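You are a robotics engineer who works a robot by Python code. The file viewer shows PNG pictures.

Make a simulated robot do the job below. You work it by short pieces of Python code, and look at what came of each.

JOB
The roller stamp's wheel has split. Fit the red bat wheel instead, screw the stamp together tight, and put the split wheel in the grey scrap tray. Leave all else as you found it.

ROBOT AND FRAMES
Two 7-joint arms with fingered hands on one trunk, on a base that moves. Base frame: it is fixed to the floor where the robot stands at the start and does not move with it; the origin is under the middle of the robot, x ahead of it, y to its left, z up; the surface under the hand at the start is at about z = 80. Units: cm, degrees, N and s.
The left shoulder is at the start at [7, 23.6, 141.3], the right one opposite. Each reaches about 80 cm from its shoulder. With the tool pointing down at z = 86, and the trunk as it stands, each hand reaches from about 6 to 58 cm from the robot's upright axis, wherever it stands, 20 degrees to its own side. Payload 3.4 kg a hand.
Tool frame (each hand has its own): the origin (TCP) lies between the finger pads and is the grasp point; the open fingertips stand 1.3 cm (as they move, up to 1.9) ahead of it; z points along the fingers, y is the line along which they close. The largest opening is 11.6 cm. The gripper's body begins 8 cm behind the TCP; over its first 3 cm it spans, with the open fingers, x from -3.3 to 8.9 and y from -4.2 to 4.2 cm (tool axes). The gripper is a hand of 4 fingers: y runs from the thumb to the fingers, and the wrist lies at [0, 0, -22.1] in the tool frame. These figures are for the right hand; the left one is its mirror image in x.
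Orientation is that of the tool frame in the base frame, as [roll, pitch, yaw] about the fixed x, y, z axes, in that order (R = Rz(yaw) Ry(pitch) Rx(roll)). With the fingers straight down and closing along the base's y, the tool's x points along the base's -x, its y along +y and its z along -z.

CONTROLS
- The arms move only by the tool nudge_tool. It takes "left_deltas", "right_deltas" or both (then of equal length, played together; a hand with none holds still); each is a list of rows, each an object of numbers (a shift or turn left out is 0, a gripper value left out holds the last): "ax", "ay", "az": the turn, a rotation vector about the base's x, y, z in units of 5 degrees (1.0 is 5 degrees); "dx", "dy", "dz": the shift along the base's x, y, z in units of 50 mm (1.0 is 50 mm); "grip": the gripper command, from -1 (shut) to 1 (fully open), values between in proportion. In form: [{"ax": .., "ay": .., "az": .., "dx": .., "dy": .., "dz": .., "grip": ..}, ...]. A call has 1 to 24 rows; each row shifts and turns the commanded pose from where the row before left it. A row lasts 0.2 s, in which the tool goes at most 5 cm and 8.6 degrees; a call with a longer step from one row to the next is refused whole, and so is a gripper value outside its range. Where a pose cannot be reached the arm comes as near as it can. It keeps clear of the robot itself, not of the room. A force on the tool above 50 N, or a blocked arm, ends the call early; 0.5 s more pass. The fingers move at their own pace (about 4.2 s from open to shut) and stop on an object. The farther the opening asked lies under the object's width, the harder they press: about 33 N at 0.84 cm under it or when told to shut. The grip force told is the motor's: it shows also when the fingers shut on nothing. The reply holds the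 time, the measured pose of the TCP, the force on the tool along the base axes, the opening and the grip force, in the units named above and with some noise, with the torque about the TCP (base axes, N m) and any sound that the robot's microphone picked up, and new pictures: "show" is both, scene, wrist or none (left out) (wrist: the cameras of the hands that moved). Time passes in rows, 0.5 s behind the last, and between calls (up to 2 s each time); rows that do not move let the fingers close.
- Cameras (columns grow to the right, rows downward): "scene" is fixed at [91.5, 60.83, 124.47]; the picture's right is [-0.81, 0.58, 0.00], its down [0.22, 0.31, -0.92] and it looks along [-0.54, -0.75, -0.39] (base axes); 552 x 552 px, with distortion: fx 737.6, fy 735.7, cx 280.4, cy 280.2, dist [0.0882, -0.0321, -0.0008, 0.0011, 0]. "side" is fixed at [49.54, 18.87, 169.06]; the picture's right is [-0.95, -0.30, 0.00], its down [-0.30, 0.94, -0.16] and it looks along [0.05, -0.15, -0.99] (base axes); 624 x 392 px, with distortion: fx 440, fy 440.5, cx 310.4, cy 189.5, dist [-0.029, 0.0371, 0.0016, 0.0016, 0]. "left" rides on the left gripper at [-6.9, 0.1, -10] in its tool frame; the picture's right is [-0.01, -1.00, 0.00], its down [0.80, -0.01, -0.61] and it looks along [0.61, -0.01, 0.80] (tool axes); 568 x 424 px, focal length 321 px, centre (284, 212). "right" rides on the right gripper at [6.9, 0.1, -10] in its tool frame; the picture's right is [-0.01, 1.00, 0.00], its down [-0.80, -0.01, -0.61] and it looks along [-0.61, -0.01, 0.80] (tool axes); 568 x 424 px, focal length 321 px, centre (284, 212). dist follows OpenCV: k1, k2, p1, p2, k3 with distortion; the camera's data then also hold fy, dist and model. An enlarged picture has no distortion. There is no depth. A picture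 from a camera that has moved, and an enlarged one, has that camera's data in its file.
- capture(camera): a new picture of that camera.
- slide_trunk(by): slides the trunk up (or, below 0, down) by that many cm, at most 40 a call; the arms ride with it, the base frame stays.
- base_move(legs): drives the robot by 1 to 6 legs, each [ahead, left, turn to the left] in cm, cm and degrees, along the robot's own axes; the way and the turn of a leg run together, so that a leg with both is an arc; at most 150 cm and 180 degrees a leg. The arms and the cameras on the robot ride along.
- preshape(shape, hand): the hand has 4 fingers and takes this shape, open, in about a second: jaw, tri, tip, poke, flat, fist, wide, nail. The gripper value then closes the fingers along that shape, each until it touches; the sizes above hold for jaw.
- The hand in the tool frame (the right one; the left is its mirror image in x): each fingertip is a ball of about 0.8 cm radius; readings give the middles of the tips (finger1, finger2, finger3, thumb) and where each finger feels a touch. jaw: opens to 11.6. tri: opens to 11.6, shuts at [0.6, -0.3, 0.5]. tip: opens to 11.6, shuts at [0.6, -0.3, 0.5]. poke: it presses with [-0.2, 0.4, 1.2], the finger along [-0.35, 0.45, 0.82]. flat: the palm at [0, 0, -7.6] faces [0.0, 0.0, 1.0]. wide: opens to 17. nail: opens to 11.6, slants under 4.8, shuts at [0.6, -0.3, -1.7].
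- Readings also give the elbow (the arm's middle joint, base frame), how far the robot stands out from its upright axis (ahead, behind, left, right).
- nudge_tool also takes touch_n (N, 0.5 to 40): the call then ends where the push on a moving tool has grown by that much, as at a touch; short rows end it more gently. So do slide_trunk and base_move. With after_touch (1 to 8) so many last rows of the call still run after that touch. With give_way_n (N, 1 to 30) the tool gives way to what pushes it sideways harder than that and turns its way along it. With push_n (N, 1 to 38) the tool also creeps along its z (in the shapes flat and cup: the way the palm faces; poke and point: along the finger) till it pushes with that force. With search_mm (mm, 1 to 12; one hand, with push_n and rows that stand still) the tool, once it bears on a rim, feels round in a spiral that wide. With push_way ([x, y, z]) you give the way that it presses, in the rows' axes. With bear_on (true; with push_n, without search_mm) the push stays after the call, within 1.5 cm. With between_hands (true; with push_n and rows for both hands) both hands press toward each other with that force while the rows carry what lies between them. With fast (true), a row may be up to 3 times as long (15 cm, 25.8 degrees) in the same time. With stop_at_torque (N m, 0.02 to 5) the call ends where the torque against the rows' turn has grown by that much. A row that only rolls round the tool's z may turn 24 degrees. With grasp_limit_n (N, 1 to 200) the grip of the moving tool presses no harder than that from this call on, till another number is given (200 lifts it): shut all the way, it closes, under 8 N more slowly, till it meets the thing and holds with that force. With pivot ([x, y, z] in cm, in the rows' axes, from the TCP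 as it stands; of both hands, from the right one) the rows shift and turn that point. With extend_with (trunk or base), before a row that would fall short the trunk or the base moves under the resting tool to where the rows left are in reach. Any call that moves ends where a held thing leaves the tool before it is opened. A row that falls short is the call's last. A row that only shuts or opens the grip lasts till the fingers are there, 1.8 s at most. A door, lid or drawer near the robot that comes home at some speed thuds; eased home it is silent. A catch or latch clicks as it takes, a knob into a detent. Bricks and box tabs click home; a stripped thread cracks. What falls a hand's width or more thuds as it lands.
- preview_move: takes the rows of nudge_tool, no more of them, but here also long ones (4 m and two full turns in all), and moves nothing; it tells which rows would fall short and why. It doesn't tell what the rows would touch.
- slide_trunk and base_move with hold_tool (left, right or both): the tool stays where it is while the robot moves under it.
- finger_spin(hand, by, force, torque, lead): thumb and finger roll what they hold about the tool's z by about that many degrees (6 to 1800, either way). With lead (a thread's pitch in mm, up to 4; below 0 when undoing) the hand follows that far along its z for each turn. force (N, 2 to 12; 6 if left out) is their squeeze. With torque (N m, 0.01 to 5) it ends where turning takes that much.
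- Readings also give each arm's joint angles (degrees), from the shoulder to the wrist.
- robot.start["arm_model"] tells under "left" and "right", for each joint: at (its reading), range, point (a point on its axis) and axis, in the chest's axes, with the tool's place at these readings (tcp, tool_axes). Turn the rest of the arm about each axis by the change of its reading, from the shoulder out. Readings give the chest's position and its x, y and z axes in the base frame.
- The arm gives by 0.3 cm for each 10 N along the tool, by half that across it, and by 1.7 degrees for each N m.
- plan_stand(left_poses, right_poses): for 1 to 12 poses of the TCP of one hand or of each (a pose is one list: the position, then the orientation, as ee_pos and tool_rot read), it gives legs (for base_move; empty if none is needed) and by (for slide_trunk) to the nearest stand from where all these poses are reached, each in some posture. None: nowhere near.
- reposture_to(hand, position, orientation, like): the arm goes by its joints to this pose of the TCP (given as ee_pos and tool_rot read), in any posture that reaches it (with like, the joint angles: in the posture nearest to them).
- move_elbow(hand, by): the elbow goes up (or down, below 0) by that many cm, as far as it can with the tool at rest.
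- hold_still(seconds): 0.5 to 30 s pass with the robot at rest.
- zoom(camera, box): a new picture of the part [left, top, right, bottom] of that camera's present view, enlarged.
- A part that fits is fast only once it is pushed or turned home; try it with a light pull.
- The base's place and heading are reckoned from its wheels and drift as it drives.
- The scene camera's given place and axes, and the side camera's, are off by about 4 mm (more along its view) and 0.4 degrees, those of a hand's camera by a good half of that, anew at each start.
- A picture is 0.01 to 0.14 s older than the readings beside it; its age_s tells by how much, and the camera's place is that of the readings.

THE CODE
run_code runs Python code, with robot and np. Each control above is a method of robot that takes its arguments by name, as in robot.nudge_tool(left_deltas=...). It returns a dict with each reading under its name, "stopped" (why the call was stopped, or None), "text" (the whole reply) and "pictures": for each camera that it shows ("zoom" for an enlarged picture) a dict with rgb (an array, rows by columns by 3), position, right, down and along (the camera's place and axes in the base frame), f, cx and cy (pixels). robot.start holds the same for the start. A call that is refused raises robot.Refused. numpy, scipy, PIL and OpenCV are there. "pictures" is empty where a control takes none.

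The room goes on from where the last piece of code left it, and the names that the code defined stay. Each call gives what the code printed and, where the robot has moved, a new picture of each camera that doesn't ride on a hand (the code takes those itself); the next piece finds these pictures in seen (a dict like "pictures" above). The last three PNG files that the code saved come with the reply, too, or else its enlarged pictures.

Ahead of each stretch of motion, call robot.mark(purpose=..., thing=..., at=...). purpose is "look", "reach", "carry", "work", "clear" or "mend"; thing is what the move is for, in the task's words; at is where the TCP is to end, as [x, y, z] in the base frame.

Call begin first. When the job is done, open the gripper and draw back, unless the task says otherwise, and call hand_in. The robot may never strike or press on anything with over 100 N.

Request:
begin()

```text
The code runs in /workdir/runs/start0.
time: 0.0
left_ee_pos: [46.94, 27.46, 97.96]
left_tool_rot: [-180.0, -0.2, 180.0]
left_contact_force: [0.2, -0.6, -0.8]
left_wrist_torque: [0.01, 0.03, -0.01]
left_width: 11.58
left_grip_force: 0.0
left_shape: jaw
left_fingertips: [[-1.88, 6.58, 0.53], [1.88, 6.58, 0.4], [1.84, -6.58, 0.61], [-1.96, -6.55, 0.52]]
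left_joint angles: [20.2, 31.8, -25.5, 89.4, 36.7, -95.0, 111.2]
left_elbow: [17.48, 36.96, 119.88]
right_ee_pos: [51.48, -15.0, 97.8]
right_tool_rot: [-180.0, -0.1, -180.0]
right_contact_force: [-0.7, -0.1, -0.1]
right_wrist_torque: [0.01, 0.0, 0.0]
right_width: 11.59
right_grip_force: 0.0
right_shape: jaw
right_fingertips: [[1.84, 6.6, 0.46], [-1.91, 6.67, 0.54], [-1.89, -6.57, 0.56], [1.92, -6.57, 0.53]]
right_joint angles: [36.3, 16.9, -42.1, 73.1, 34.8, -92.6, -58.0]
right_elbow: [24.45, -29.51, 120.93]
trunk travel left (down, up): [-92.0, 2.0]
robot x, y, heading: [0.07, 0.06, -0.0]
stands out: [56.5, 26.3, 44.4, 37.3]
chest position: [0.46, 0.12, 141.26]
chest axes: [[1.0, 0.0, -0.0027], [0.0, 1.0, -0.0004], [0.0027, 0.0004, 1.0]]
at 0 s; pictures: scene, side
```

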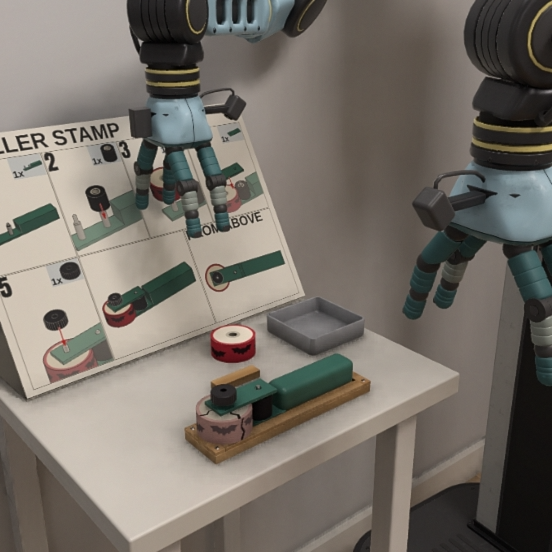

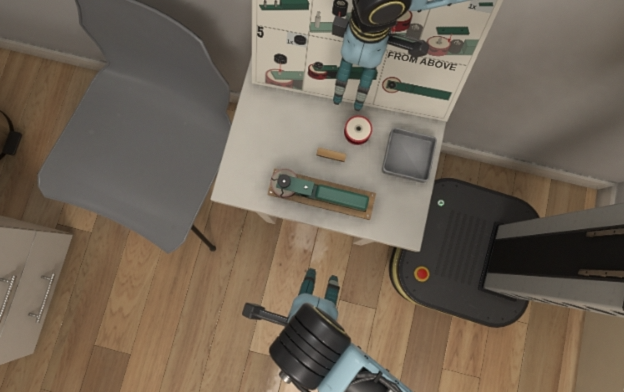

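```python
from PIL import Image
import json
def sv(p,name):
    Image.fromarray(p['rgb']).save(name)
r=robot.zoom(camera='scene',box=[0,90,310,400]); sv(r['pictures']['zoom'],'a.png'); print(r['text'])
r=robot.zoom(camera='scene',box=[175,280,385,490]); sv(r['pictures']['zoom'],'b.png')
r=robot.zoom(camera='side',box=[255,100,445,240]); sv(r['pictures']['zoom'],'c.png')
print({k:(v if k!='rgb' else v.shape) for k,v in r['pictures']['zoom'].items()})
print(robot.start.keys()); print(robot.start['arm_model'])
```

```text
1.78 times; it has an f, cx and cy of its own
{'position': array([ 49.54,  18.87, 169.06]), 'right': array([-0.9535, -0.3013,  0.    ]), 'down': array([-0.2974,  0.9414, -0.1593]), 'along': array([ 0.048 , -0.1519, -0.9872]), 'f': 1219.3, 'cx': 202.0, 'cy': 248.5, 'age_s': 0.039, 'rgb': (388, 624, 3)}
dict_keys(['stopped', 'text', 'time', 'left_ee_pos', 'left_tool_rot', 'left_contact_force', 'left_wrist_torque', 'left_width', 'left_grip_force', 'left_shape', 'left_fingertips', 'left_joint angles', 'left_elbow', 'right_ee_pos', 'right_tool_rot', 'right_contact_force', 'right_wrist_torque', 'right_width', 'right_grip_force', 'right_shape', 'right_fingertips', 'right_joint angles', 'right_elbow', 'trunk travel left (down, up)', 'robot x, y, heading', 'stands out', 'chest position', 'chest axes', 'pictures', 'arm_model'])
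{'left': {'at': [20.2, 31.81, -25.51, 89.36, 36.66, -95.04, 111.19], 'range': [[-66.0, 170.0], [-23.0, 147.0], [-147.0, 147.0], [2.0, 144.0], [-164.0, 164.0], [-115.0, 115.0], [-172.0, 172.0]], 'point': [[6.62, 16.86, 0.03], [6.62, 23.55, 0.04], [9.04, 27.87, -6.5], [17.35, 36.92, -21.46], [27.19, 34.95, -22.85], [46.34, 27.52, -20.95], [46.37, 27.52, -26.45]], 'axis': [[0.0, -1.0, -0.0004], [0.9376, -0.0002, 0.3478], [-0.2956, -0.5274, 0.7965], [-0.2384, -0.7667, -0.5961], [-0.9284, 0.3601, -0.0919], [-0.3615, -0.9324, -0.002], [-0.0045, -0.0004, 1.0]], 'slides': [False, False, False, False, False, False, False], 'tcp': [46.44, 27.53, -43.1], 'tool_axes': [[-1.0, 0.0001, -0.0045], [0.0001, 1.0, 0.0004], [0.0045, 0.0004, -1.0]]}, 'right': {'at': [36.29, 16.92, -42.1, 73.15, 34.77, -92.56, -57.97], 'range': [[-66.0, 170.0], [-23.0, 147.0], [-147.0, 147.0], [2.0, 144.0], [-164.0, 164.0], [-115.0, 115.0], [-172.0, 172.0]], 'point': [[6.62, -16.98, 0.02], [6.62, -23.67, 0.02], [11.28, -26.06, -6.3], [24.2, -29.78, -20.22], [33.4, -25.97, -22.09], [50.88, -15.04, -21.09], [50.9, -15.04, -26.59]], 'axis': [[0.0, -1.0, -0.0004], [-0.8044, 0.0003, -0.5941], [0.5684, -0.2907, -0.7697], [0.411, -0.7101, 0.5717], [0.8469, 0.5295, 0.0488], [0.53, -0.848, 0.0025], [0.0049, 0.0001, -1.0]], 'slides': [False, False, False, False, False, False, False], 'tcp': [50.98, -15.04, -43.23], 'tool_axes': [[-1.0, 0.0003, -0.0049], [0.0003, 1.0, 0.0001], [0.0049, 0.0001, -1.0]]}}
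at 0 s; pictures: a.png, b.png, c.png
```

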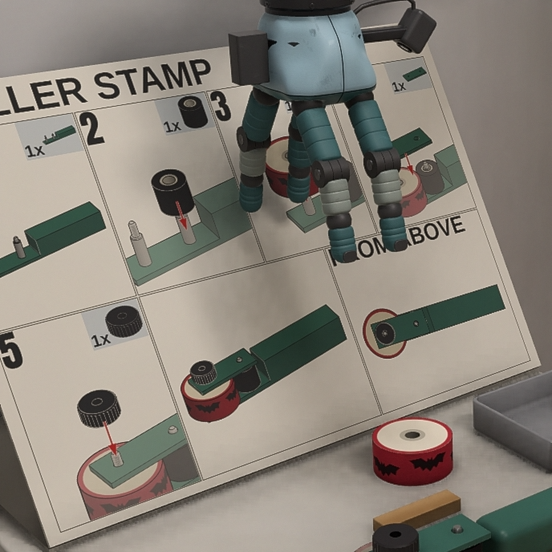

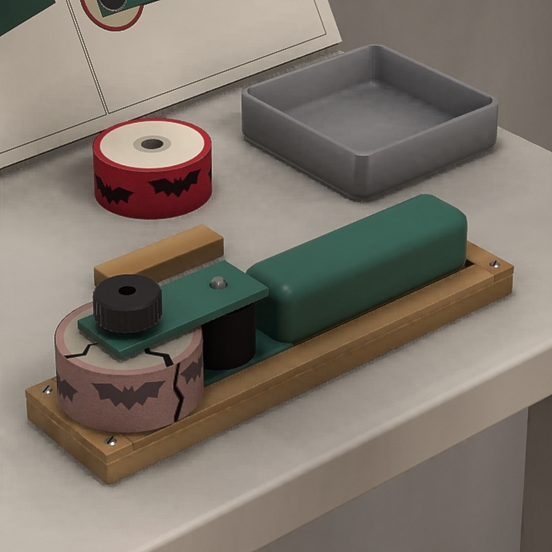

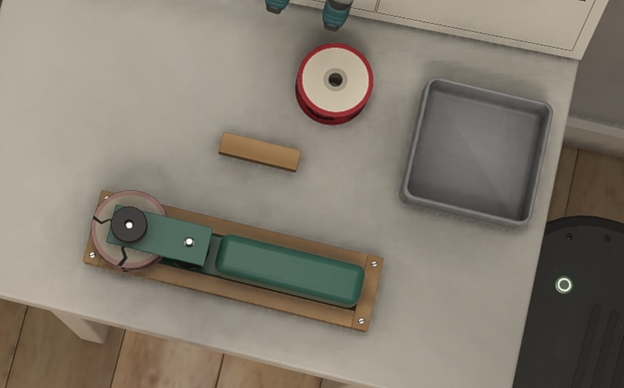

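```python
Z={}
def zoom(cam,box,name):
    r=robot.zoom(camera=cam,box=box); p=r['pictures']['zoom']; Z[name]=p; sv(p,name+'.png'); return p
def cap(cam,name):
    r=robot.capture(camera=cam); p=r['pictures'][cam]; Z[name]=p; sv(p,name+'.png'); return p
zoom('scene',[188,360,288,460],'s1')
zoom('side',[262,150,342,210],'t1')
cap('right','r0')
```

```text
at 0 s; pictures: s1.png, t1.png, r0.png
```

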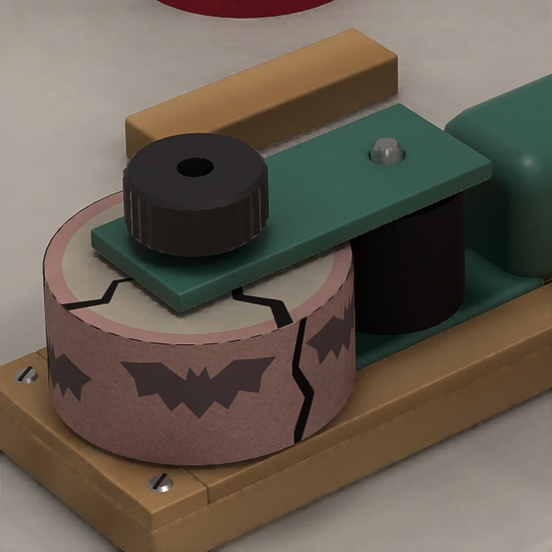

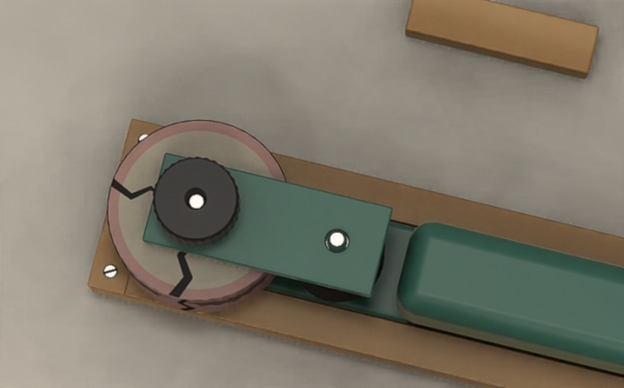

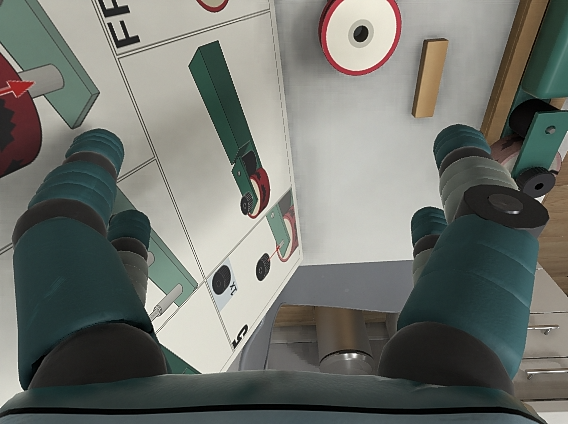

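```python
zoom('scene',[0,140,140,280],'s2')
zoom('scene',[130,110,270,250],'s3')
zoom('side',[245,0,505,130],'t2')
```

```text
at 0 s; pictures: s2.png, s3.png, t2.png
```

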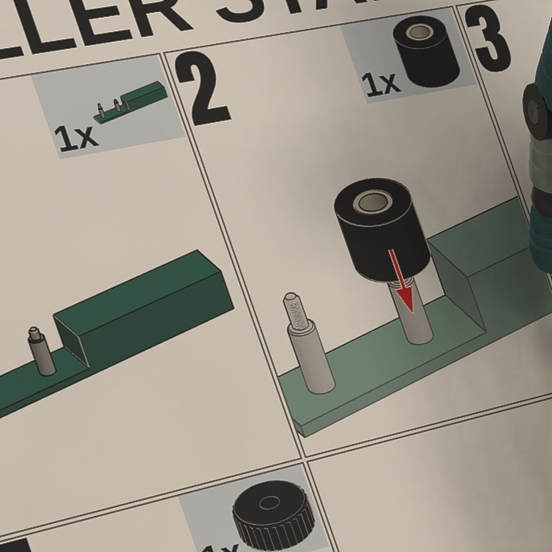

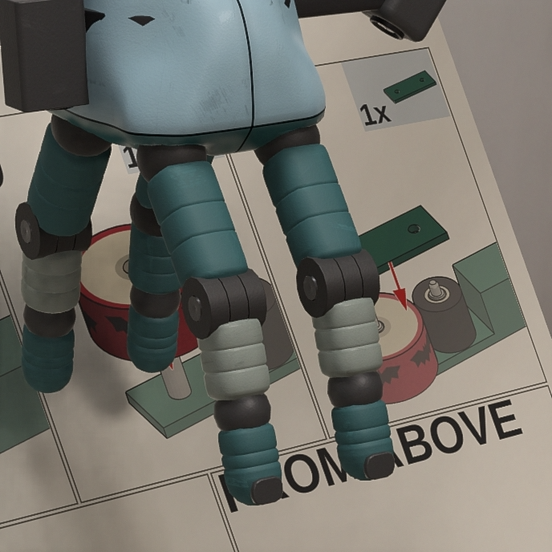

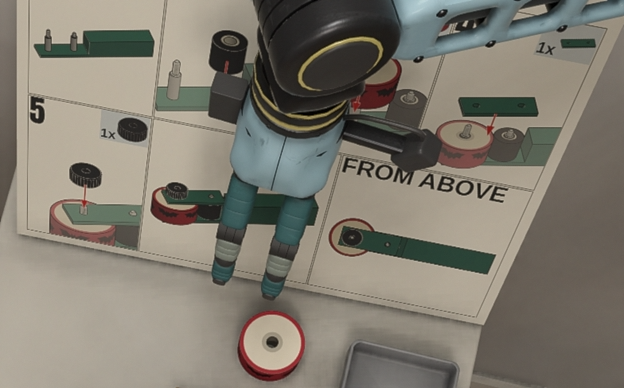

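```python
zoom('scene',[195,305,275,385],'s4')
zoom('side',[310,105,400,170],'t3')
cap('left','l0')
def ray(p,u,v):
    d=np.array(p['along'])+np.array(p['right'])*(u-p['cx'])/p['f']+np.array(p['down'])*(v-p['cy'])/p.get('fy',p['f'])
    return np.array(p['position'],float),d/np.linalg.norm(d)
def tri(*obs):
    A=np.zeros((3,3));b=np.zeros(3);R=[]
    for n,u,v in obs:
        o,d=ray(Z[n],u,v);M=np.eye(3)-np.outer(d,d);A+=M;b+=M@o;R.append((o,M))
    x=np.linalg.solve(A,b);return x.round(2),[round(float(np.linalg.norm(M@(x-o))),2) for o,M in R]
def onz(n,u,v,z):
    o,d=ray(Z[n],u,v);return (o+d*(z-o[2])/d[2]).round(2)
def proj(n,x):
    p=Z[n];d=np.array(x,float)-p['position'];w=d@p['along']
    return np.stack([p['cx']+p['f']*(d@p['right'])/w,p['cy']+p.get('fy',p['f'])*(d@p['down'])/w],-1)
print('nut top',tri(('s1',195,166),('t1',196,199)), tri(('s1',195,166),('t1',196,199),('r0',539,186)))
print('pin2 top',tri(('s1',387,143),('t1',337,239)),tri(('s1',387,143),('t1',337,239),('r0',552,130)))
print('plate corners',tri(('s1',92,231),('t1',165,154)),tri(('s1',181,299),('t1',144,239)),tri(('s1',492,161),('t1',371,294)),tri(('s1',401,103),('t1',391,208)))
print('screws',tri(('s1',161,482),('t1',110,271)),tri(('s1',26,374),('t1',144,138)))
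for k in Z: print(k,{a:b for a,b in Z[k].items() if a!='rgb'})
```

```text
nut top (array([59.06,  5.88, 86.05]), [0.18, 0.18]) (array([59.  ,  5.76, 85.85]), [0.21, 0.21, 0.11])
pin2 top (array([54.75,  5.6 , 84.91]), [0.15, 0.15]) (array([54.68,  5.46, 84.69]), [0.19, 0.21, 0.12])
plate corners (array([60.54,  4.63, 84.59]), [0.18, 0.18]) (array([60.32,  7.3 , 84.47]), [0.14, 0.14]) (array([53.27,  6.86, 84.63]), [0.13, 0.13]) (array([53.5 ,  4.18, 84.67]), [0.14, 0.14])
screws (array([61.37,  8.18, 81.53]), [0.14, 0.14]) (array([61.68,  3.86, 81.55]), [0.13, 0.13])
s1 {'position': array([ 91.5 ,  60.83, 124.47]), 'right': array([-0.8141,  0.5807,  0.    ]), 'down': array([ 0.2237,  0.3136, -0.9228]), 'along': array([-0.5359, -0.7513, -0.3852]), 'f': 4078.5, 'cx': 510.2, 'cy': -441.1, 'age_s': 0.024}
t1 {'position': array([ 49.54,  18.87, 169.06]), 'right': array([-0.9535, -0.3013,  0.    ]), 'down': array([-0.2974,  0.9414, -0.1593]), 'along': array([ 0.048 , -0.1519, -0.9872]), 'f': 2848.8, 'cx': 366.7, 'cy': 255.9, 'age_s': 0.039}
r0 {'position': array([ 44.55, -14.95, 107.9 ]), 'right': array([ 0.0099,  1.    , -0.001 ]), 'down': array([ 0.7949, -0.0072,  0.6067]), 'along': array([ 0.6067, -0.0068, -0.7949]), 'f': 320.9, 'cx': 284.0, 'cy': 212.0, 'age_s': 0.048}
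s2 {'position': array([ 91.5 ,  60.83, 124.47]), 'right': array([-0.8141,  0.5807,  0.    ]), 'down': array([ 0.2237,  0.3136, -0.9228]), 'along': array([-0.5359, -0.7513, -0.3852]), 'f': 2916.5, 'cx': 1100.5, 'cy': 552.2, 'age_s': 0.024}
s3 {'position': array([ 91.5 ,  60.83, 124.47]), 'right': array([-0.8141,  0.5807,  0.    ]), 'down': array([ 0.2237,  0.3136, -0.9228]), 'along': array([-0.5359, -0.7513, -0.3852]), 'f': 2914.8, 'cx': 592.7, 'cy': 670.9, 'age_s': 0.024}
t2 {'position': array([ 49.54,  18.87, 169.06]), 'right': array([-0.9535, -0.3013,  0.    ]), 'down': array([-0.2974,  0.9414, -0.1593]), 'along': array([ 0.048 , -0.1519, -0.9872]), 'f': 1050.3, 'cx': 157.3, 'cy': 487.9, 'age_s': 0.039}
s4 {'position': array([ 91.5 ,  60.83, 124.47]), 'right': array([-0.8141,  0.5807,  0.    ]), 'down': array([ 0.2237,  0.3136, -0.9228]), 'along': array([-0.5359, -0.7513, -0.3852]), 'f': 5082.6, 'cx': 588.6, 'cy': -171.2, 'age_s': 0.024}
t3 {'position': array([ 49.54,  18.87, 169.06]), 'right': array([-0.9535, -0.3013,  0.    ]), 'down': array([-0.2974,  0.9414, -0.1593]), 'along': array([ 0.048 , -0.1519, -0.9872]), 'f': 2625.2, 'cx': 45.4, 'cy': 504.7, 'age_s': 0.039}
l0 {'position': array([ 53.97,  27.63, 107.93]), 'right': array([ 0.0086, -1.    , -0.001 ]), 'down': array([-0.7938, -0.0073,  0.6082]), 'along': array([-0.6082, -0.0045, -0.7938]), 'f': 320.9, 'cx': 284.0, 'cy': 212.0, 'age_s': 0.045}
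at 0 s; pictures: s4.png, t3.png, l0.png
```

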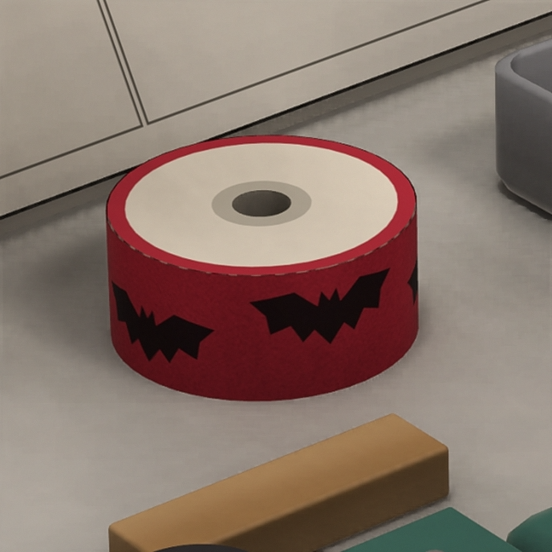

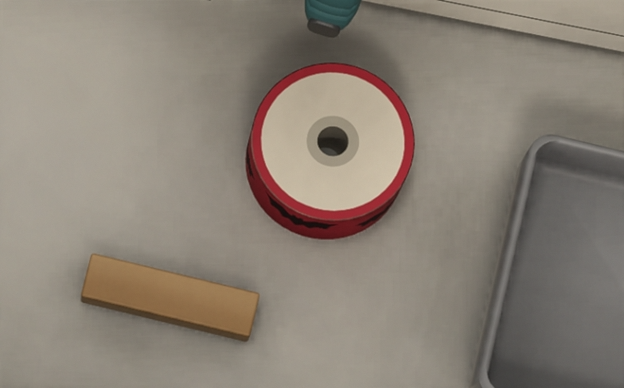

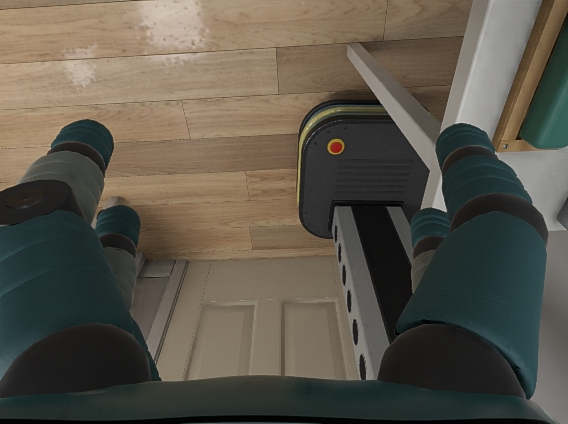

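```python
zoom('right',[438,100,568,210],'r1')
zoom('right',[300,0,470,130],'r2')
zoom('side',[360,115,450,190],'t4')
for k in ['r1','r2','t4']: print(k,{a:b for a,b in Z[k].items() if a!='rgb'},Z[k]['rgb'].shape)
```

```text
r1 {'position': array([ 44.55, -14.95, 107.9 ]), 'right': array([ 0.0099,  1.    , -0.001 ]), 'down': array([ 0.7949, -0.0072,  0.6067]), 'along': array([ 0.6067, -0.0068, -0.7949]), 'f': 1236.7, 'cx': -526.7, 'cy': 431.7, 'age_s': 0.048} (424, 568, 3)
r2 {'position': array([ 44.55, -14.95, 107.9 ]), 'right': array([ 0.0099,  1.    , -0.001 ]), 'down': array([ 0.7949, -0.0072,  0.6067]), 'along': array([ 0.6067, -0.0068, -0.7949]), 'f': 1046.5, 'cx': -45.4, 'cy': 691.4, 'age_s': 0.048} (424, 568, 3)
t4 {'position': array([ 49.54,  18.87, 169.06]), 'right': array([-0.9535, -0.3013,  0.    ]), 'down': array([-0.2974,  0.9414, -0.1593]), 'along': array([ 0.048 , -0.1519, -0.9872]), 'f': 2271.5, 'cx': -177.3, 'cy': 385.7, 'age_s': 0.039} (388, 624, 3)
at 0 s; pictures: r1.png, r2.png, t4.png
```

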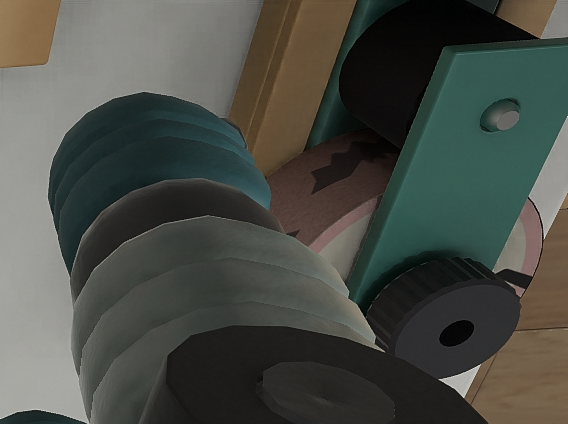

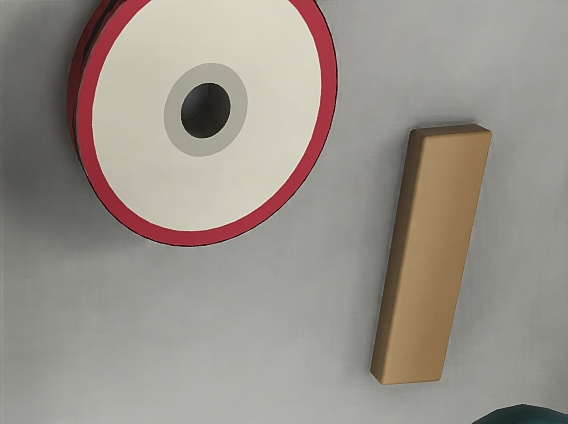

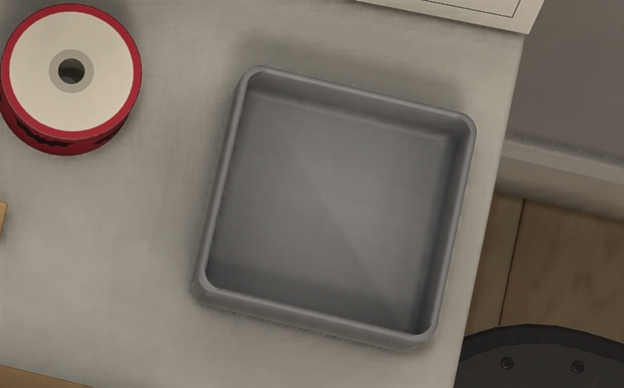

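```python
from scipy.optimize import least_squares
from scipy.spatial.transform import Rotation as Rot
Z['b']=zoom('scene',[175,280,385,490],'b')
OBS={
'nut':[('s1',195,166),('t1',196,198),('r1',457,333)],
'pin2':[('s1',387,142),('t1',337,239),('r1',508,120)],
'pA':[('s1',92,231),('t1',165,154)],
'pB':[('s1',181,299),('t1',144,239)],
'pC':[('s1',492,161),('t1',371,294)],
'pD':[('s1',401,103),('t1',391,208),('r1',446,47)],
'sc1':[('s1',161,482),('t1',110,271)],
'sc2':[('s1',26,374),('t1',144,138)],
'red':[('s4',261.5,203),('t3',332.5,141),('r2',205.5,110)],
'bA':[('s4',393,414),('t3',259,293),('r2',411,134)],
'bB':[('s4',448,449),('t3',248,334),('r2',492,130)],
'bC':[('s4',109,526),('t3',91,254),('r2',381,384)],
'bD':[('t3',82,295),('r2',441,379)],
}
CAM=lambda n:{'s':'scene','b':'scene','t':'side','r':'right','l':'left'}[n[0]]
CAMS=['scene','side','right','left']
def cproj(n,x,c):
    p=Z[n];A=np.array([p['right'],p['down'],p['along']]);q=(np.array(x,float)-p['position'])@A.T
    q=Rot.from_rotvec(np.radians(c[3:])).apply(q-c[:3])
    return np.stack([p['cx']+p['f']*q[...,0]/q[...,2],p['cy']+p['f']*q[...,1]/q[...,2]],-1)
def BA(OBS,verbose=True):
    names=list(OBS);x0=np.concatenate([np.zeros(24)]+[tri(*OBS[k])[0] for k in names])
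    def res(x):
        C=dict(zip(CAMS,x[:24].reshape(4,6)));P=x[24:].reshape(-1,3);r=[]
        for k,X in zip(names,P):
            for n,u,v in OBS[k]:
                s=max(1.5,0.025*Z[n]['f']/np.linalg.norm(X-Z[n]['position']))
                r+=list((cproj(n,X,C[CAM(n)])-[u,v])/s)
        for c in CAMS:
            s=1 if c in('scene','side') else .55
            r+=list(C[c]/(s*np.array([.25,.25,.4,.25,.25,.25])))
        return np.array(r)
    s=least_squares(res,x0);C=dict(zip(CAMS,s.x[:24].reshape(4,6)));P=dict(zip(names,s.x[24:].reshape(-1,3)))
    sd=np.sqrt(np.diag(np.linalg.inv(s.jac.T@s.jac)))[24:].reshape(-1,3)
    if verbose:
        print('cost',s.cost)
        for c in C:print(c,C[c].round(2))
        for k,d in zip(P,sd):print(k,P[k].round(2),d.round(2))
    return C,P
C,P=BA(OBS)
def cray(n,u,v):
    p=Z[n];c=C[CAM(n)];A=np.array([p['right'],p['down'],p['along']])
    d=Rot.from_rotvec(np.radians(c[3:])).inv().apply([(u-p['cx'])/p['f'],(v-p['cy'])/p['f'],1])@A
    return p['position']+c[:3]@A,d/np.linalg.norm(d)
def cz(n,u,v,z):
    o,d=cray(n,u,v);return (o+d*(z-o[2])/d[2]).round(2)
def ctri(*obs):
    A=np.zeros((3,3));b=np.zeros(3);R=[]
    for n,u,v in obs:
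        o,d=cray(n,u,v);M=np.eye(3)-np.outer(d,d);A+=M;b+=M@o;R.append((o,M))
    x=np.linalg.solve(A,b);return x.round(2),[round(float(np.linalg.norm(M@(x-o))),2) for o,M in R]
def cp(n,x): return cproj(n,x,C[CAM(n)])
def height(n,u,v,xy):
    o,d=cray(n,u,v);t=((np.array(xy[:2])-o[:2])@d[:2])/(d[:2]@d[:2]);return round(o[2]+t*d[2],2)
print('table z at block',height('s4',448,497,P['bB']))
print('plate bottom',height('s1',181,313,P['pB']),height('s1',491,178,P['pC']))
def dia(n,du,X): 
    p=Z[n];return du/p['f']*((X-p['position'])@p['along'])
print('nut dia',dia('s1',269-123,P['nut']),'wheel',dia('s1',355-43,P['nut']),dia('s4',417-106,P['red']),'bore',dia('s4',291-232,P['red']),'nut hole',dia('s1',36,P['nut']),'pin',dia('s1',28,P['pin2']),'plate hole',dia('s1',37,P['pin2']))
print('tray', ctri(('b',241,92),('t4',243,66)),ctri(('b',362,157),('t4',197,290)),ctri(('b',498,100),('t4',432,341)),ctri(('b',378,44),('t4',477,118)))
```

```text
cost 15.355951515768474
scene [ 0.05  0.15  0.26  0.29 -0.09 -0.16]
side [-0.06 -0.03 -0.21 -0.    0.02  0.18]
right [-0.    0.02 -0.06 -0.02  0.01 -0.02]
left [ 0.  0. -0. -0. -0.  0.]
nut [59.12  5.93 85.59] [0.16 0.16 0.22]
pin2 [54.8   5.65 84.43] [0.16 0.16 0.23]
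pA [60.6   4.66 84.11] [0.16 0.16 0.23]
pB [60.37  7.35 84.  ] [0.16 0.16 0.23]
pC [53.28  6.88 84.07] [0.16 0.16 0.23]
pD [53.46  4.09 84.02] [0.16 0.15 0.23]
sc1 [61.44  8.24 81.07] [0.17 0.17 0.23]
sc2 [61.73  3.9  81.07] [0.17 0.16 0.24]
red [48.35 -9.56 82.1 ] [0.16 0.14 0.28]
bA [49.12 -4.22 80.41] [0.16 0.14 0.27]
bB [49.08 -2.5  80.54] [0.16 0.15 0.27]
bC [55.14 -3.63 80.57] [0.16 0.15 0.26]
bD [54.96 -2.11 80.7 ] [0.17 0.15 0.27]
table z at block 79.58
plate bottom 83.71 83.7
nut dia 2.6337097180481988 wheel 5.628201589253684 5.649531261887581 bore 1.0717760271748145 nut hole 0.6494078756831174 pin 0.5255008795277355 plate hole 0.6944118765187933
tray (array([ 41.8 , -11.8 ,  82.12]), [0.09, 0.09]) (array([41.11, -2.61, 82.11]), [0.05, 0.05]) (array([31.83, -3.48, 82.09]), [0.09, 0.09]) (array([ 32.36, -12.64,  81.96]), [0.07, 0.07])
at 0 s; pictures: b.png
```

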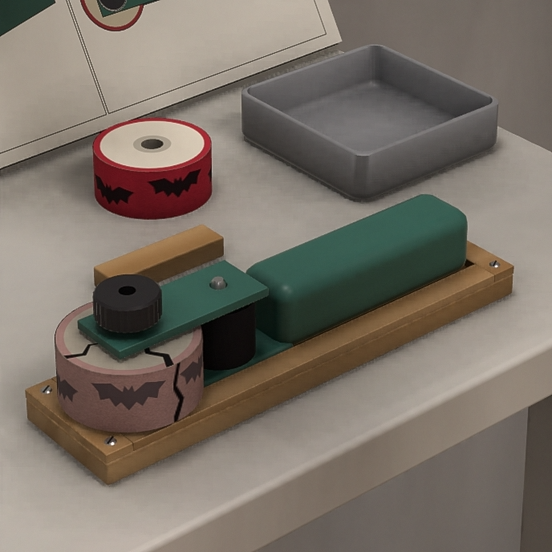

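```python
OBS['bA']=[('s4',393,414),('t3',259,293),('r2',423,135)]
C,P=BA(OBS)
print('table z at block',height('s4',448,497,P['bB']))
print('plate bottom',height('s1',181,313,P['pB']),height('s1',491,178,P['pC']))
print('nut dia',dia('s1',269-123,P['nut']),'wheel',dia('s1',355-43,P['nut']),dia('s4',417-106,P['red']),'bore',dia('s4',291-232,P['red']),'nut hole',dia('s1',36,P['nut']),'pin',dia('s1',28,P['pin2']),'plate hole',dia('s1',37,P['pin2']))
def near(X,r):
    d=Z['s1']['position'][:2]-X[:2];return X[:2]+r*d/np.linalg.norm(d)
print('nut bottom',height('s1',198,257,near(P['nut'],1.3)),'nut top edge',height('s1',198,210,near(P['nut'],1.3)))
print('old wheel top',height('s1',200,344,near(P['nut'],2.8)),'bottom',height('s1',200,464,near(P['nut'],2.8)))
print('red wheel top',height('s4',262,275,near(P['red'],2.8)),'bottom',height('s4',264,401,near(P['red'],2.8)))
print('handle top',ctri(('b',425,196),('t1',620,265)))
Z['sfull']=zoom('scene',[0,0,552,552],'sfull'); Z['tfull']=zoom('side',[200,0,520,260],'tfull')
print(robot.plan_stand(left_poses=[[59,6,85,180,0,180]],right_poses=[[57,6,84,180,0,180],[48,-9.5,81,180,0,180],[37,-7.5,82,180,0,180]]))
```

```text
cost 9.175616700824026
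scene [ 0.    0.19  0.19  0.21 -0.15 -0.11]
side [-0.02 -0.04 -0.14  0.02  0.04  0.14]
right [ 0.01  0.02 -0.1   0.01 -0.02  0.01]
left [-0. -0.  0.  0. -0.  0.]
nut [59.09  5.94 85.65] [0.16 0.16 0.22]
pin2 [54.76  5.66 84.49] [0.16 0.16 0.23]
pA [60.56  4.67 84.16] [0.16 0.16 0.23]
pB [60.33  7.36 84.05] [0.16 0.16 0.23]
pC [53.25  6.9  84.14] [0.16 0.16 0.23]
pD [53.43  4.1  84.08] [0.16 0.15 0.23]
sc1 [61.4   8.25 81.12] [0.17 0.17 0.23]
sc2 [61.69  3.92 81.12] [0.17 0.16 0.24]
red [48.31 -9.54 82.18] [0.16 0.14 0.28]
bA [49.13 -4.05 80.6 ] [0.16 0.14 0.27]
bB [49.04 -2.48 80.61] [0.16 0.15 0.27]
bC [55.1  -3.61 80.64] [0.16 0.15 0.26]
bD [54.94 -2.09 80.74] [0.17 0.15 0.27]
table z at block 79.66
plate bottom 83.76 83.78
nut dia 2.6333700489789504 wheel 5.627475721105702 5.647632870078283 bore 1.0714158821048834 nut hole 0.6493241216660426 pin 0.5254427243320832 plate hole 0.6943350285816814
nut bottom 84.55 nut top edge 85.52
old wheel top 83.72 bottom 81.21
red wheel top 82.19 bottom 79.66
handle top (array([45.4 ,  4.89, 85.07]), [1.39, 1.39])
{'stopped': None, 'text': 'legs: [[30.0, 37.5, 0.0], [0.0, 0.0, -60.0]]\nby: -30.0', 'legs': [[30.0, 37.5, 0.0], [0.0, 0.0, -60.0]], 'by': -30.0, 'pictures': {}}
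at 0 s; pictures: scene, side, sfull.png, tfull.png
```

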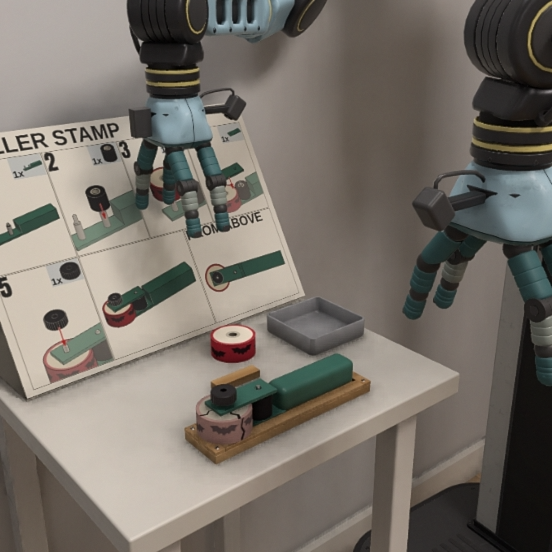

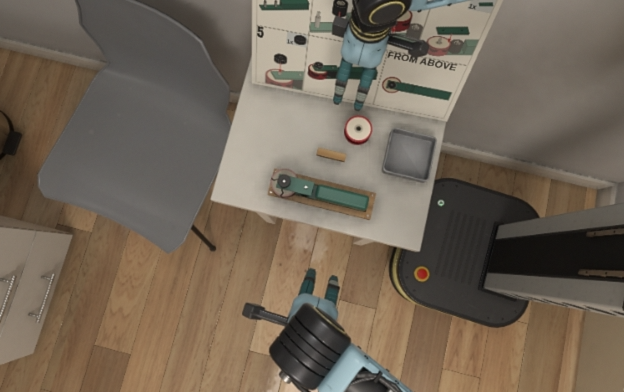

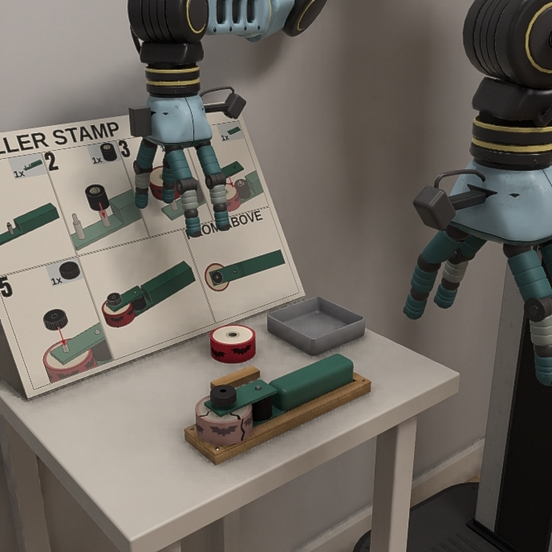

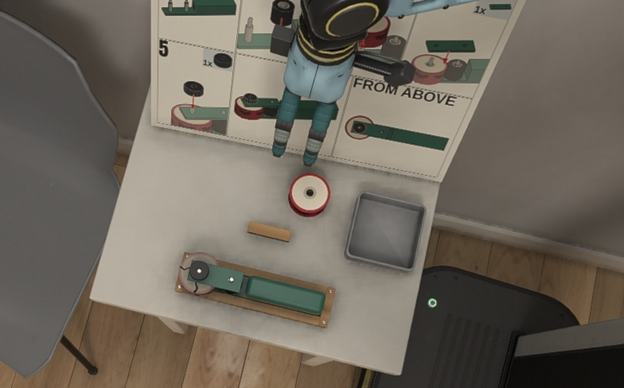

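```python
zoom('side',[380,0,624,160],'t5')
zoom('side',[300,170,560,340],'t6')
zoom('left',[280,30,500,250],'l1')
print('board bottom near',cz('tfull',440,181,79.8),cz('sfull',304,296,79.8),'far',cz('tfull',152,123,79.8),cz('sfull',28,397,79.8))
print('table corners',cz('tfull',402,375,79.66),cz('tfull',90,300,79.66),cz('sfull',459,373,79.66))
o,d=cray('sfull',243,88)
for x in (31,32,33,34): print(o+d*(x-o[0])/d[0])
def row(d=(0,0,0),a=(0,0,0),g=None):
    r=dict(dx=d[0]/5,dy=d[1]/5,dz=d[2]/5,ax=a[0]/5,ay=a[1]/5,az=a[2]/5)
    if g is not None:r['grip']=g
    return {k:float(v) for k,v in r.items()}
print(robot.preview_move(left_deltas=[row((12.1,-21.5,-5)),row((0,0,-8))]))
print(robot.preview_move(right_deltas=[row((7.6,21,-5)),row((0,0,-10))]))
```

```text
board bottom near [ 31.13 -17.61  79.8 ] [ 30.81 -17.89  79.8 ] far [ 72.93 -13.41  79.8 ] [ 72.65 -13.96  79.8 ]
table corners [28.99 10.36 79.66] [72.79 13.55 79.66] [29.26 10.42 79.66]
[ 31.         -32.88766875 107.76076971]
[ 32.         -31.3384491  108.03318442]
[ 33.         -29.78922945 108.30559913]
[ 34.         -28.2400098  108.57801384]
{'stopped': None, 'text': 'left hand would fall short: row 1, 2 (row 1: the arm is stretched; short by 3.7 cm and 0.0 degrees; the last pose is in reach with the trunk moved by -15.0 cm; with extend_with the robot looks for a place from which the rows are in reach)\nleft fingertips at the last pose, as now bent (base frame): [[60.9, 12.7, 84.5], [57.1, 12.7, 84.5], [57.1, -0.5, 84.5], [60.9, -0.5, 84.5]]', 'left hand would fall short': 'row 1, 2 (row 1: the arm is stretched; short by 3.7 cm and 0.0 degrees; the last pose is in reach with the trunk moved by -15.0 cm; with extend_with the robot looks for a place from which the rows are in reach)', 'left fingertips at the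 last pose, as now bent (base frame)': [[60.9, 12.7, 84.5], [57.1, 12.7, 84.5], [57.1, -0.5, 84.5], [60.9, -0.5, 84.5]], 'pictures': {}}
{'stopped': None, 'text': 'right hand would fall short: row 1, 2 (row 1: the arm is stretched; short by 10.0 cm and 0.0 degrees; no clear posture reaches the last pose from here; it does with the base 10.0 cm ahead and 0.0 to the left and the trunk moved by -30.0; with extend_with the robot looks for a place from which the rows are in reach)\nright fingertips at the last pose, as now bent (base frame): [[57.1, 12.6, 82.4], [60.9, 12.6, 82.4], [60.9, -0.6, 82.4], [57.1, -0.6, 82.4]]', 'right hand would fall short': 'row 1, 2 (row 1: the arm is stretched; short by 10.0 cm and 0.0 degrees; no clear posture reaches the last pose from here; it does with the base 10.0 cm ahead and 0.0 to the left and the trunk moved by -30.0; with extend_with the robot looks for a place from which the rows are in reach)', 'right fingertips at the last pose, as now bent (base frame)': [[57.1, 12.6, 82.4], [60.9, 12.6, 82.4], [60.9, -0.6, 82.4], [57.1, -0.6, 82.4]], 'pictures': {}}
at 0 s; pictures: scene, side, t5.png, t6.png, l1.png
```

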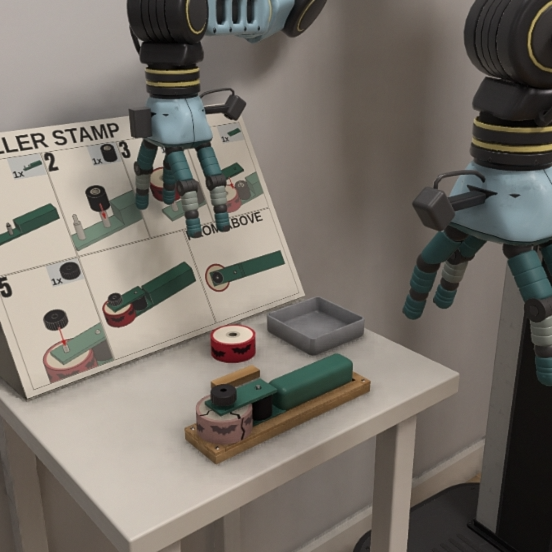

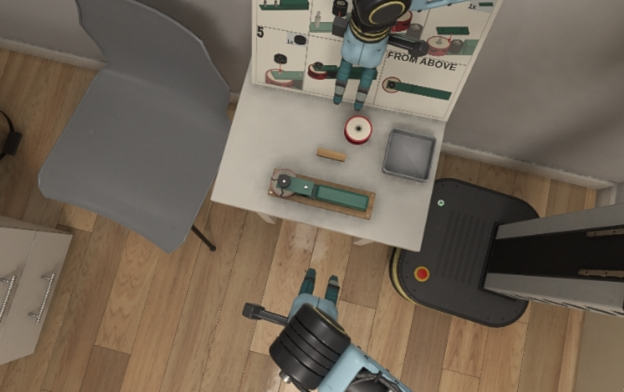

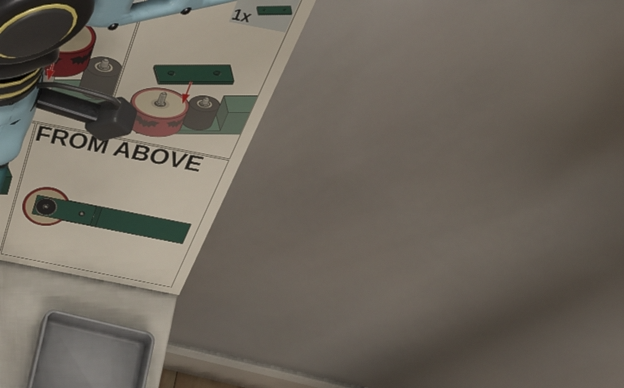

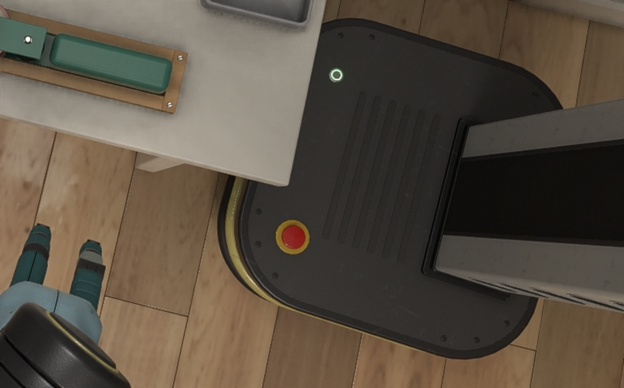

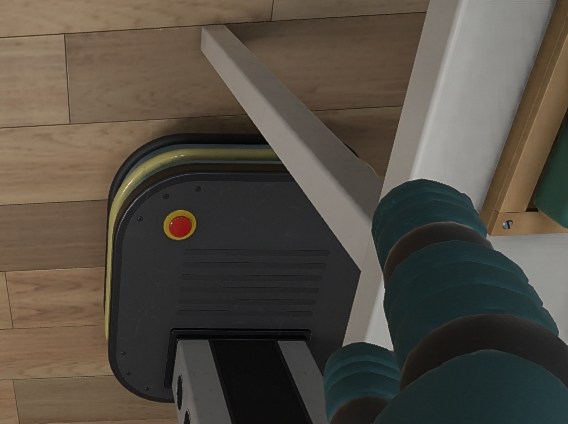

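```python
print('leg foot',cz('l1',203,25,0),cz('l1',226,25,0),cz('l1',201,48,0))
print('estop',ctri(('l1',180,225),('t6',293,237)))
print('base front',cz('l1',200,134,3),cz('l1',200,134,8),cz('l1',200,150,15),cz('l1',200,150,20),cz('t6',218,215,3),cz('t6',218,215,8))
print('wall',cz('t5',170,365,0),cz('t5',300,388,0))
print('leg top',cz('t6',138,163,70),cz('t6',150,171,70))
```

```text
leg foot [35.74  8.26  0.  ] [35.77  4.66  0.  ] [32.44  8.15  0.  ]
estop (array([13.79, 12.33, 24.72]), [0.38, 0.38])
base front [19.78  7.16  3.  ] [21.4   8.14  8.  ] [21.28  9.2  15.  ] [23.04 10.19 20.  ] [21.24 11.28  3.  ] [22.09 11.51  8.  ]
wall [ 12.53 -37.99   0.  ] [ -8.69 -40.7    0.  ]
leg top [41.54 11.88 70.  ] [40.19 12.27 70.  ]
at 0 s; pictures: none, as the robot has not moved
```

```python
robot.mark(purpose='reach',thing='nut of the roller stamp',at=[55,6,97.8])
r=robot.base_move(legs=[[3.5,21,0]]); print(r['text'])
if not r['stopped']:
    r=robot.slide_trunk(by=-17,hold_tool='right'); print(r['text'])
cap('right','r3')
```

```text
time: 2.2
left_ee_pos: [50.62, 48.66, 97.77]
left_tool_rot: [-179.7, -0.2, 180.0]
left_contact_force: [0.4, 0.4, 0.1]
left_wrist_torque: [0.01, 0.01, 0.01]
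left_width: 11.58
left_grip_force: 0.0
left_shape: jaw
left_fingertips: [[-1.88, 6.58, 0.53], [1.88, 6.58, 0.4], [1.84, -6.58, 0.61], [-1.96, -6.55, 0.52]]
left_joint angles: [20.3, 31.8, -25.5, 89.2, 36.7, -95.1, 111.1]
left_elbow: [21.14, 58.08, 119.76]
right_ee_pos: [55.02, 6.09, 97.84]
right_tool_rot: [-179.8, -0.1, -179.9]
right_contact_force: [0.8, -0.1, 0.4]
right_wrist_torque: [0.0, -0.02, 0.01]
right_width: 11.59
right_grip_force: 0.1
right_shape: jaw
right_fingertips: [[1.84, 6.6, 0.46], [-1.91, 6.67, 0.54], [-1.89, -6.57, 0.56], [1.92, -6.57, 0.53]]
right_joint angles: [36.4, 16.8, -42.1, 73.0, 34.8, -92.6, -58.0]
right_elbow: [28.09, -8.91, 121.24]
trunk travel left (down, up): [-92.0, 2.0]
robot x, y, heading: [3.26, 20.96, -0.2]
stands out: [56.6, 26.3, 44.6, 37.1]
chest position: [4.0, 21.25, 141.31]
chest axes: [[1.0, -0.0002, -0.003], [0.0002, 1.0, -0.002], [0.003, 0.002, 1.0]]
time: 5.5
left_ee_pos: [50.39, 48.42, 80.91]
left_tool_rot: [-179.8, -0.2, 180.0]
left_contact_force: [1.3, -0.6, 0.6]
left_wrist_torque: [0.04, -0.02, 0.01]
left_width: 11.58
left_grip_force: 0.0
left_shape: jaw
left_fingertips: [[-1.88, 6.58, 0.53], [1.88, 6.58, 0.4], [1.84, -6.58, 0.61], [-1.96, -6.55, 0.52]]
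left_joint angles: [20.3, 31.7, -25.5, 89.2, 36.7, -95.1, 111.1]
left_elbow: [21.46, 57.7, 103.06]
right_ee_pos: [55.02, 5.94, 97.78]
right_tool_rot: [-179.9, -0.1, 180.0]
right_contact_force: [0.7, 0.1, -1.0]
right_wrist_torque: [0.0, 0.02, 0.01]
right_width: 11.59
right_grip_force: 0.1
right_shape: jaw
right_fingertips: [[1.84, 6.6, 0.46], [-1.91, 6.67, 0.54], [-1.89, -6.57, 0.56], [1.92, -6.57, 0.53]]
right_joint angles: [48.5, 20.1, -38.2, 89.0, 45.4, -115.9, -50.4]
right_elbow: [31.33, -10.35, 108.49]
trunk travel left (down, up): [-75.0, 19.0]
robot x, y, heading: [3.26, 20.96, -0.2]
stands out: [56.6, 26.3, 44.4, 38.7]
chest position: [3.95, 20.92, 124.32]
chest axes: [[1.0, -0.0004, -0.0028], [0.0004, 1.0, -0.0004], [0.0028, 0.0004, 1.0]]
at 6 s; pictures: scene, side, r3.png
```

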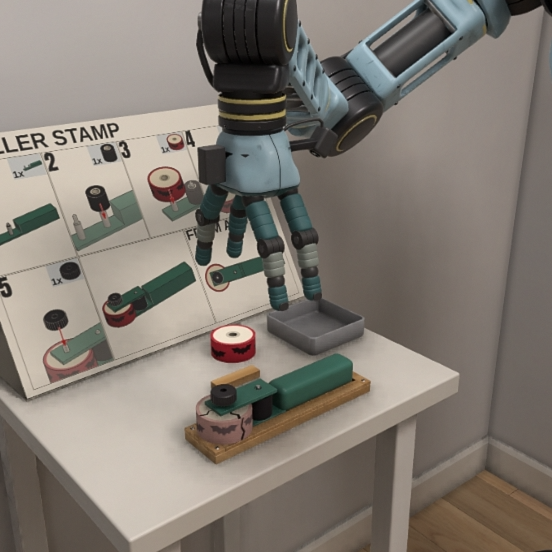

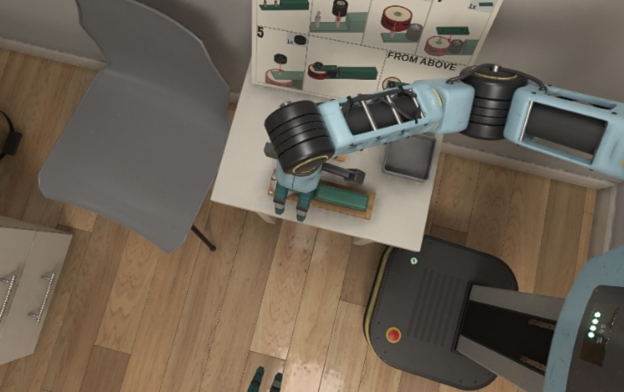

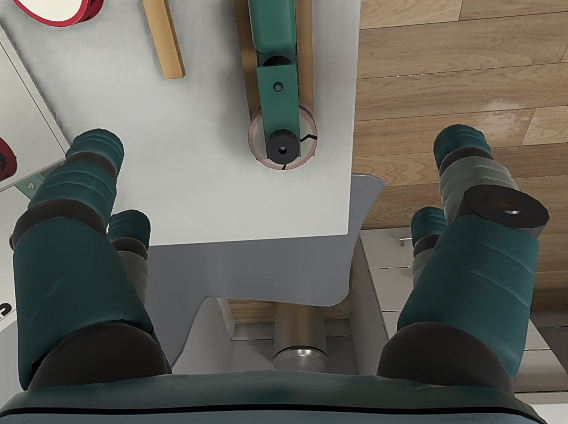

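```python
zoom('right',[230,105,330,180],'r4')
zoom('right',[230,50,330,125],'r5')
zoom('scene',[185,185,335,335],'s5')
for k in ['nut','pin2','pA','pB','pC','pD']: print(k,cp('r4',P[k]).round(1),cp('r5',P[k]).round(1))
for k in ['r3','r4','r5']: print(k,{a:b for a,b in Z[k].items() if a!='rgb'})
print(robot.capture(camera='right')['text'])
```

```text
nut [319.1 248.4] [319.1 559.3]
pin2 [ 294.1 -108.9] [294.1 202. ]
pA [232.6 296.1] [232.6 607. ]
pB [416.7 276.5] [416.7 587.4]
pC [ 394.3 -247.2] [394.3  63.7]
pD [ 165.3 -229.9] [165.3  81. ]
r3 {'position': array([ 48.18,   5.93, 107.88]), 'right': array([ 0.0114,  0.9999, -0.0021]), 'down': array([ 0.796 , -0.0078,  0.6052]), 'along': array([ 0.6052, -0.0086, -0.796 ]), 'f': 320.9, 'cx': 284.0, 'cy': 212.0, 'age_s': 0.036}
r4 {'position': array([ 48.18,   5.93, 107.88]), 'right': array([ 0.0114,  0.9999, -0.0021]), 'down': array([ 0.796 , -0.0078,  0.6052]), 'along': array([ 0.6052, -0.0086, -0.796 ]), 'f': 1813.9, 'cx': 306.6, 'cy': 604.9, 'age_s': 0.036}
r5 {'position': array([ 48.18,   5.93, 107.88]), 'right': array([ 0.0114,  0.9999, -0.0021]), 'down': array([ 0.796 , -0.0078,  0.6052]), 'along': array([ 0.6052, -0.0086, -0.796 ]), 'f': 1813.9, 'cx': 306.6, 'cy': 915.8, 'age_s': 0.036}
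taken
at 6 s; pictures: r4.png, r5.png, s5.png
```

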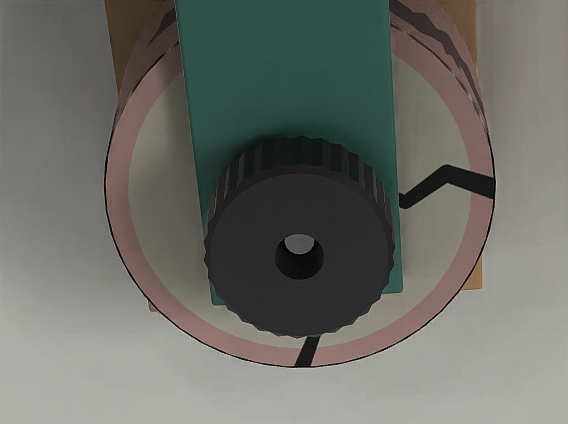

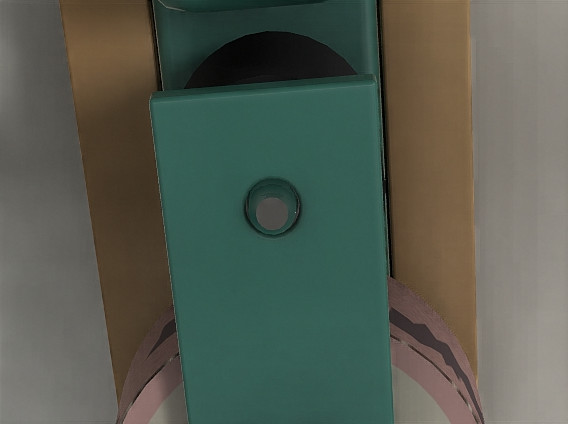

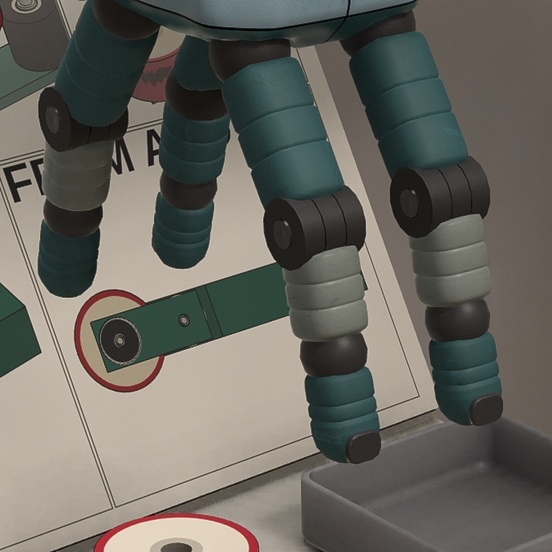

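```python
print('nut',cz('r4',299.5,256.5,85.65),'pin2',cz('r5',272,213,84.49))
robot.mark(purpose='reach',thing='nut of the roller stamp',at=[59.8,6,85.6])
LAST=None
def show(r):
    global LAST
    LAST=r
    for l in r['text'].split('\n'):
        if l.startswith(('left_','trunk travel','stands out','chest axes','robot x')): continue
        print(l)
r=robot.preshape(shape='tip',hand='right'); show(r)
cap('right','r6')
```

```text
nut [59.2   5.68 85.65] pin2 [54.89  5.38 84.49]
time: 6.4
right_ee_pos: [55.04, 5.93, 97.75]
right_tool_rot: [-179.9, -0.1, -179.9]
right_contact_force: [0.7, 0.3, -0.4]
right_wrist_torque: [0.04, -0.02, -0.01]
right_width: 11.59
right_grip_force: 0.0
right_shape: tip
right_fingertips: [[1.84, 6.6, 0.46], [-1.91, 6.67, 0.54], [-1.89, -6.57, 0.56], [1.92, -6.57, 0.53]]
right_joint angles: [48.5, 20.1, -38.2, 88.9, 45.4, -115.9, -50.4]
right_elbow: [31.33, -10.35, 108.49]
chest position: [3.96, 20.92, 124.32]
at 6 s; pictures: scene, side, r6.png
```

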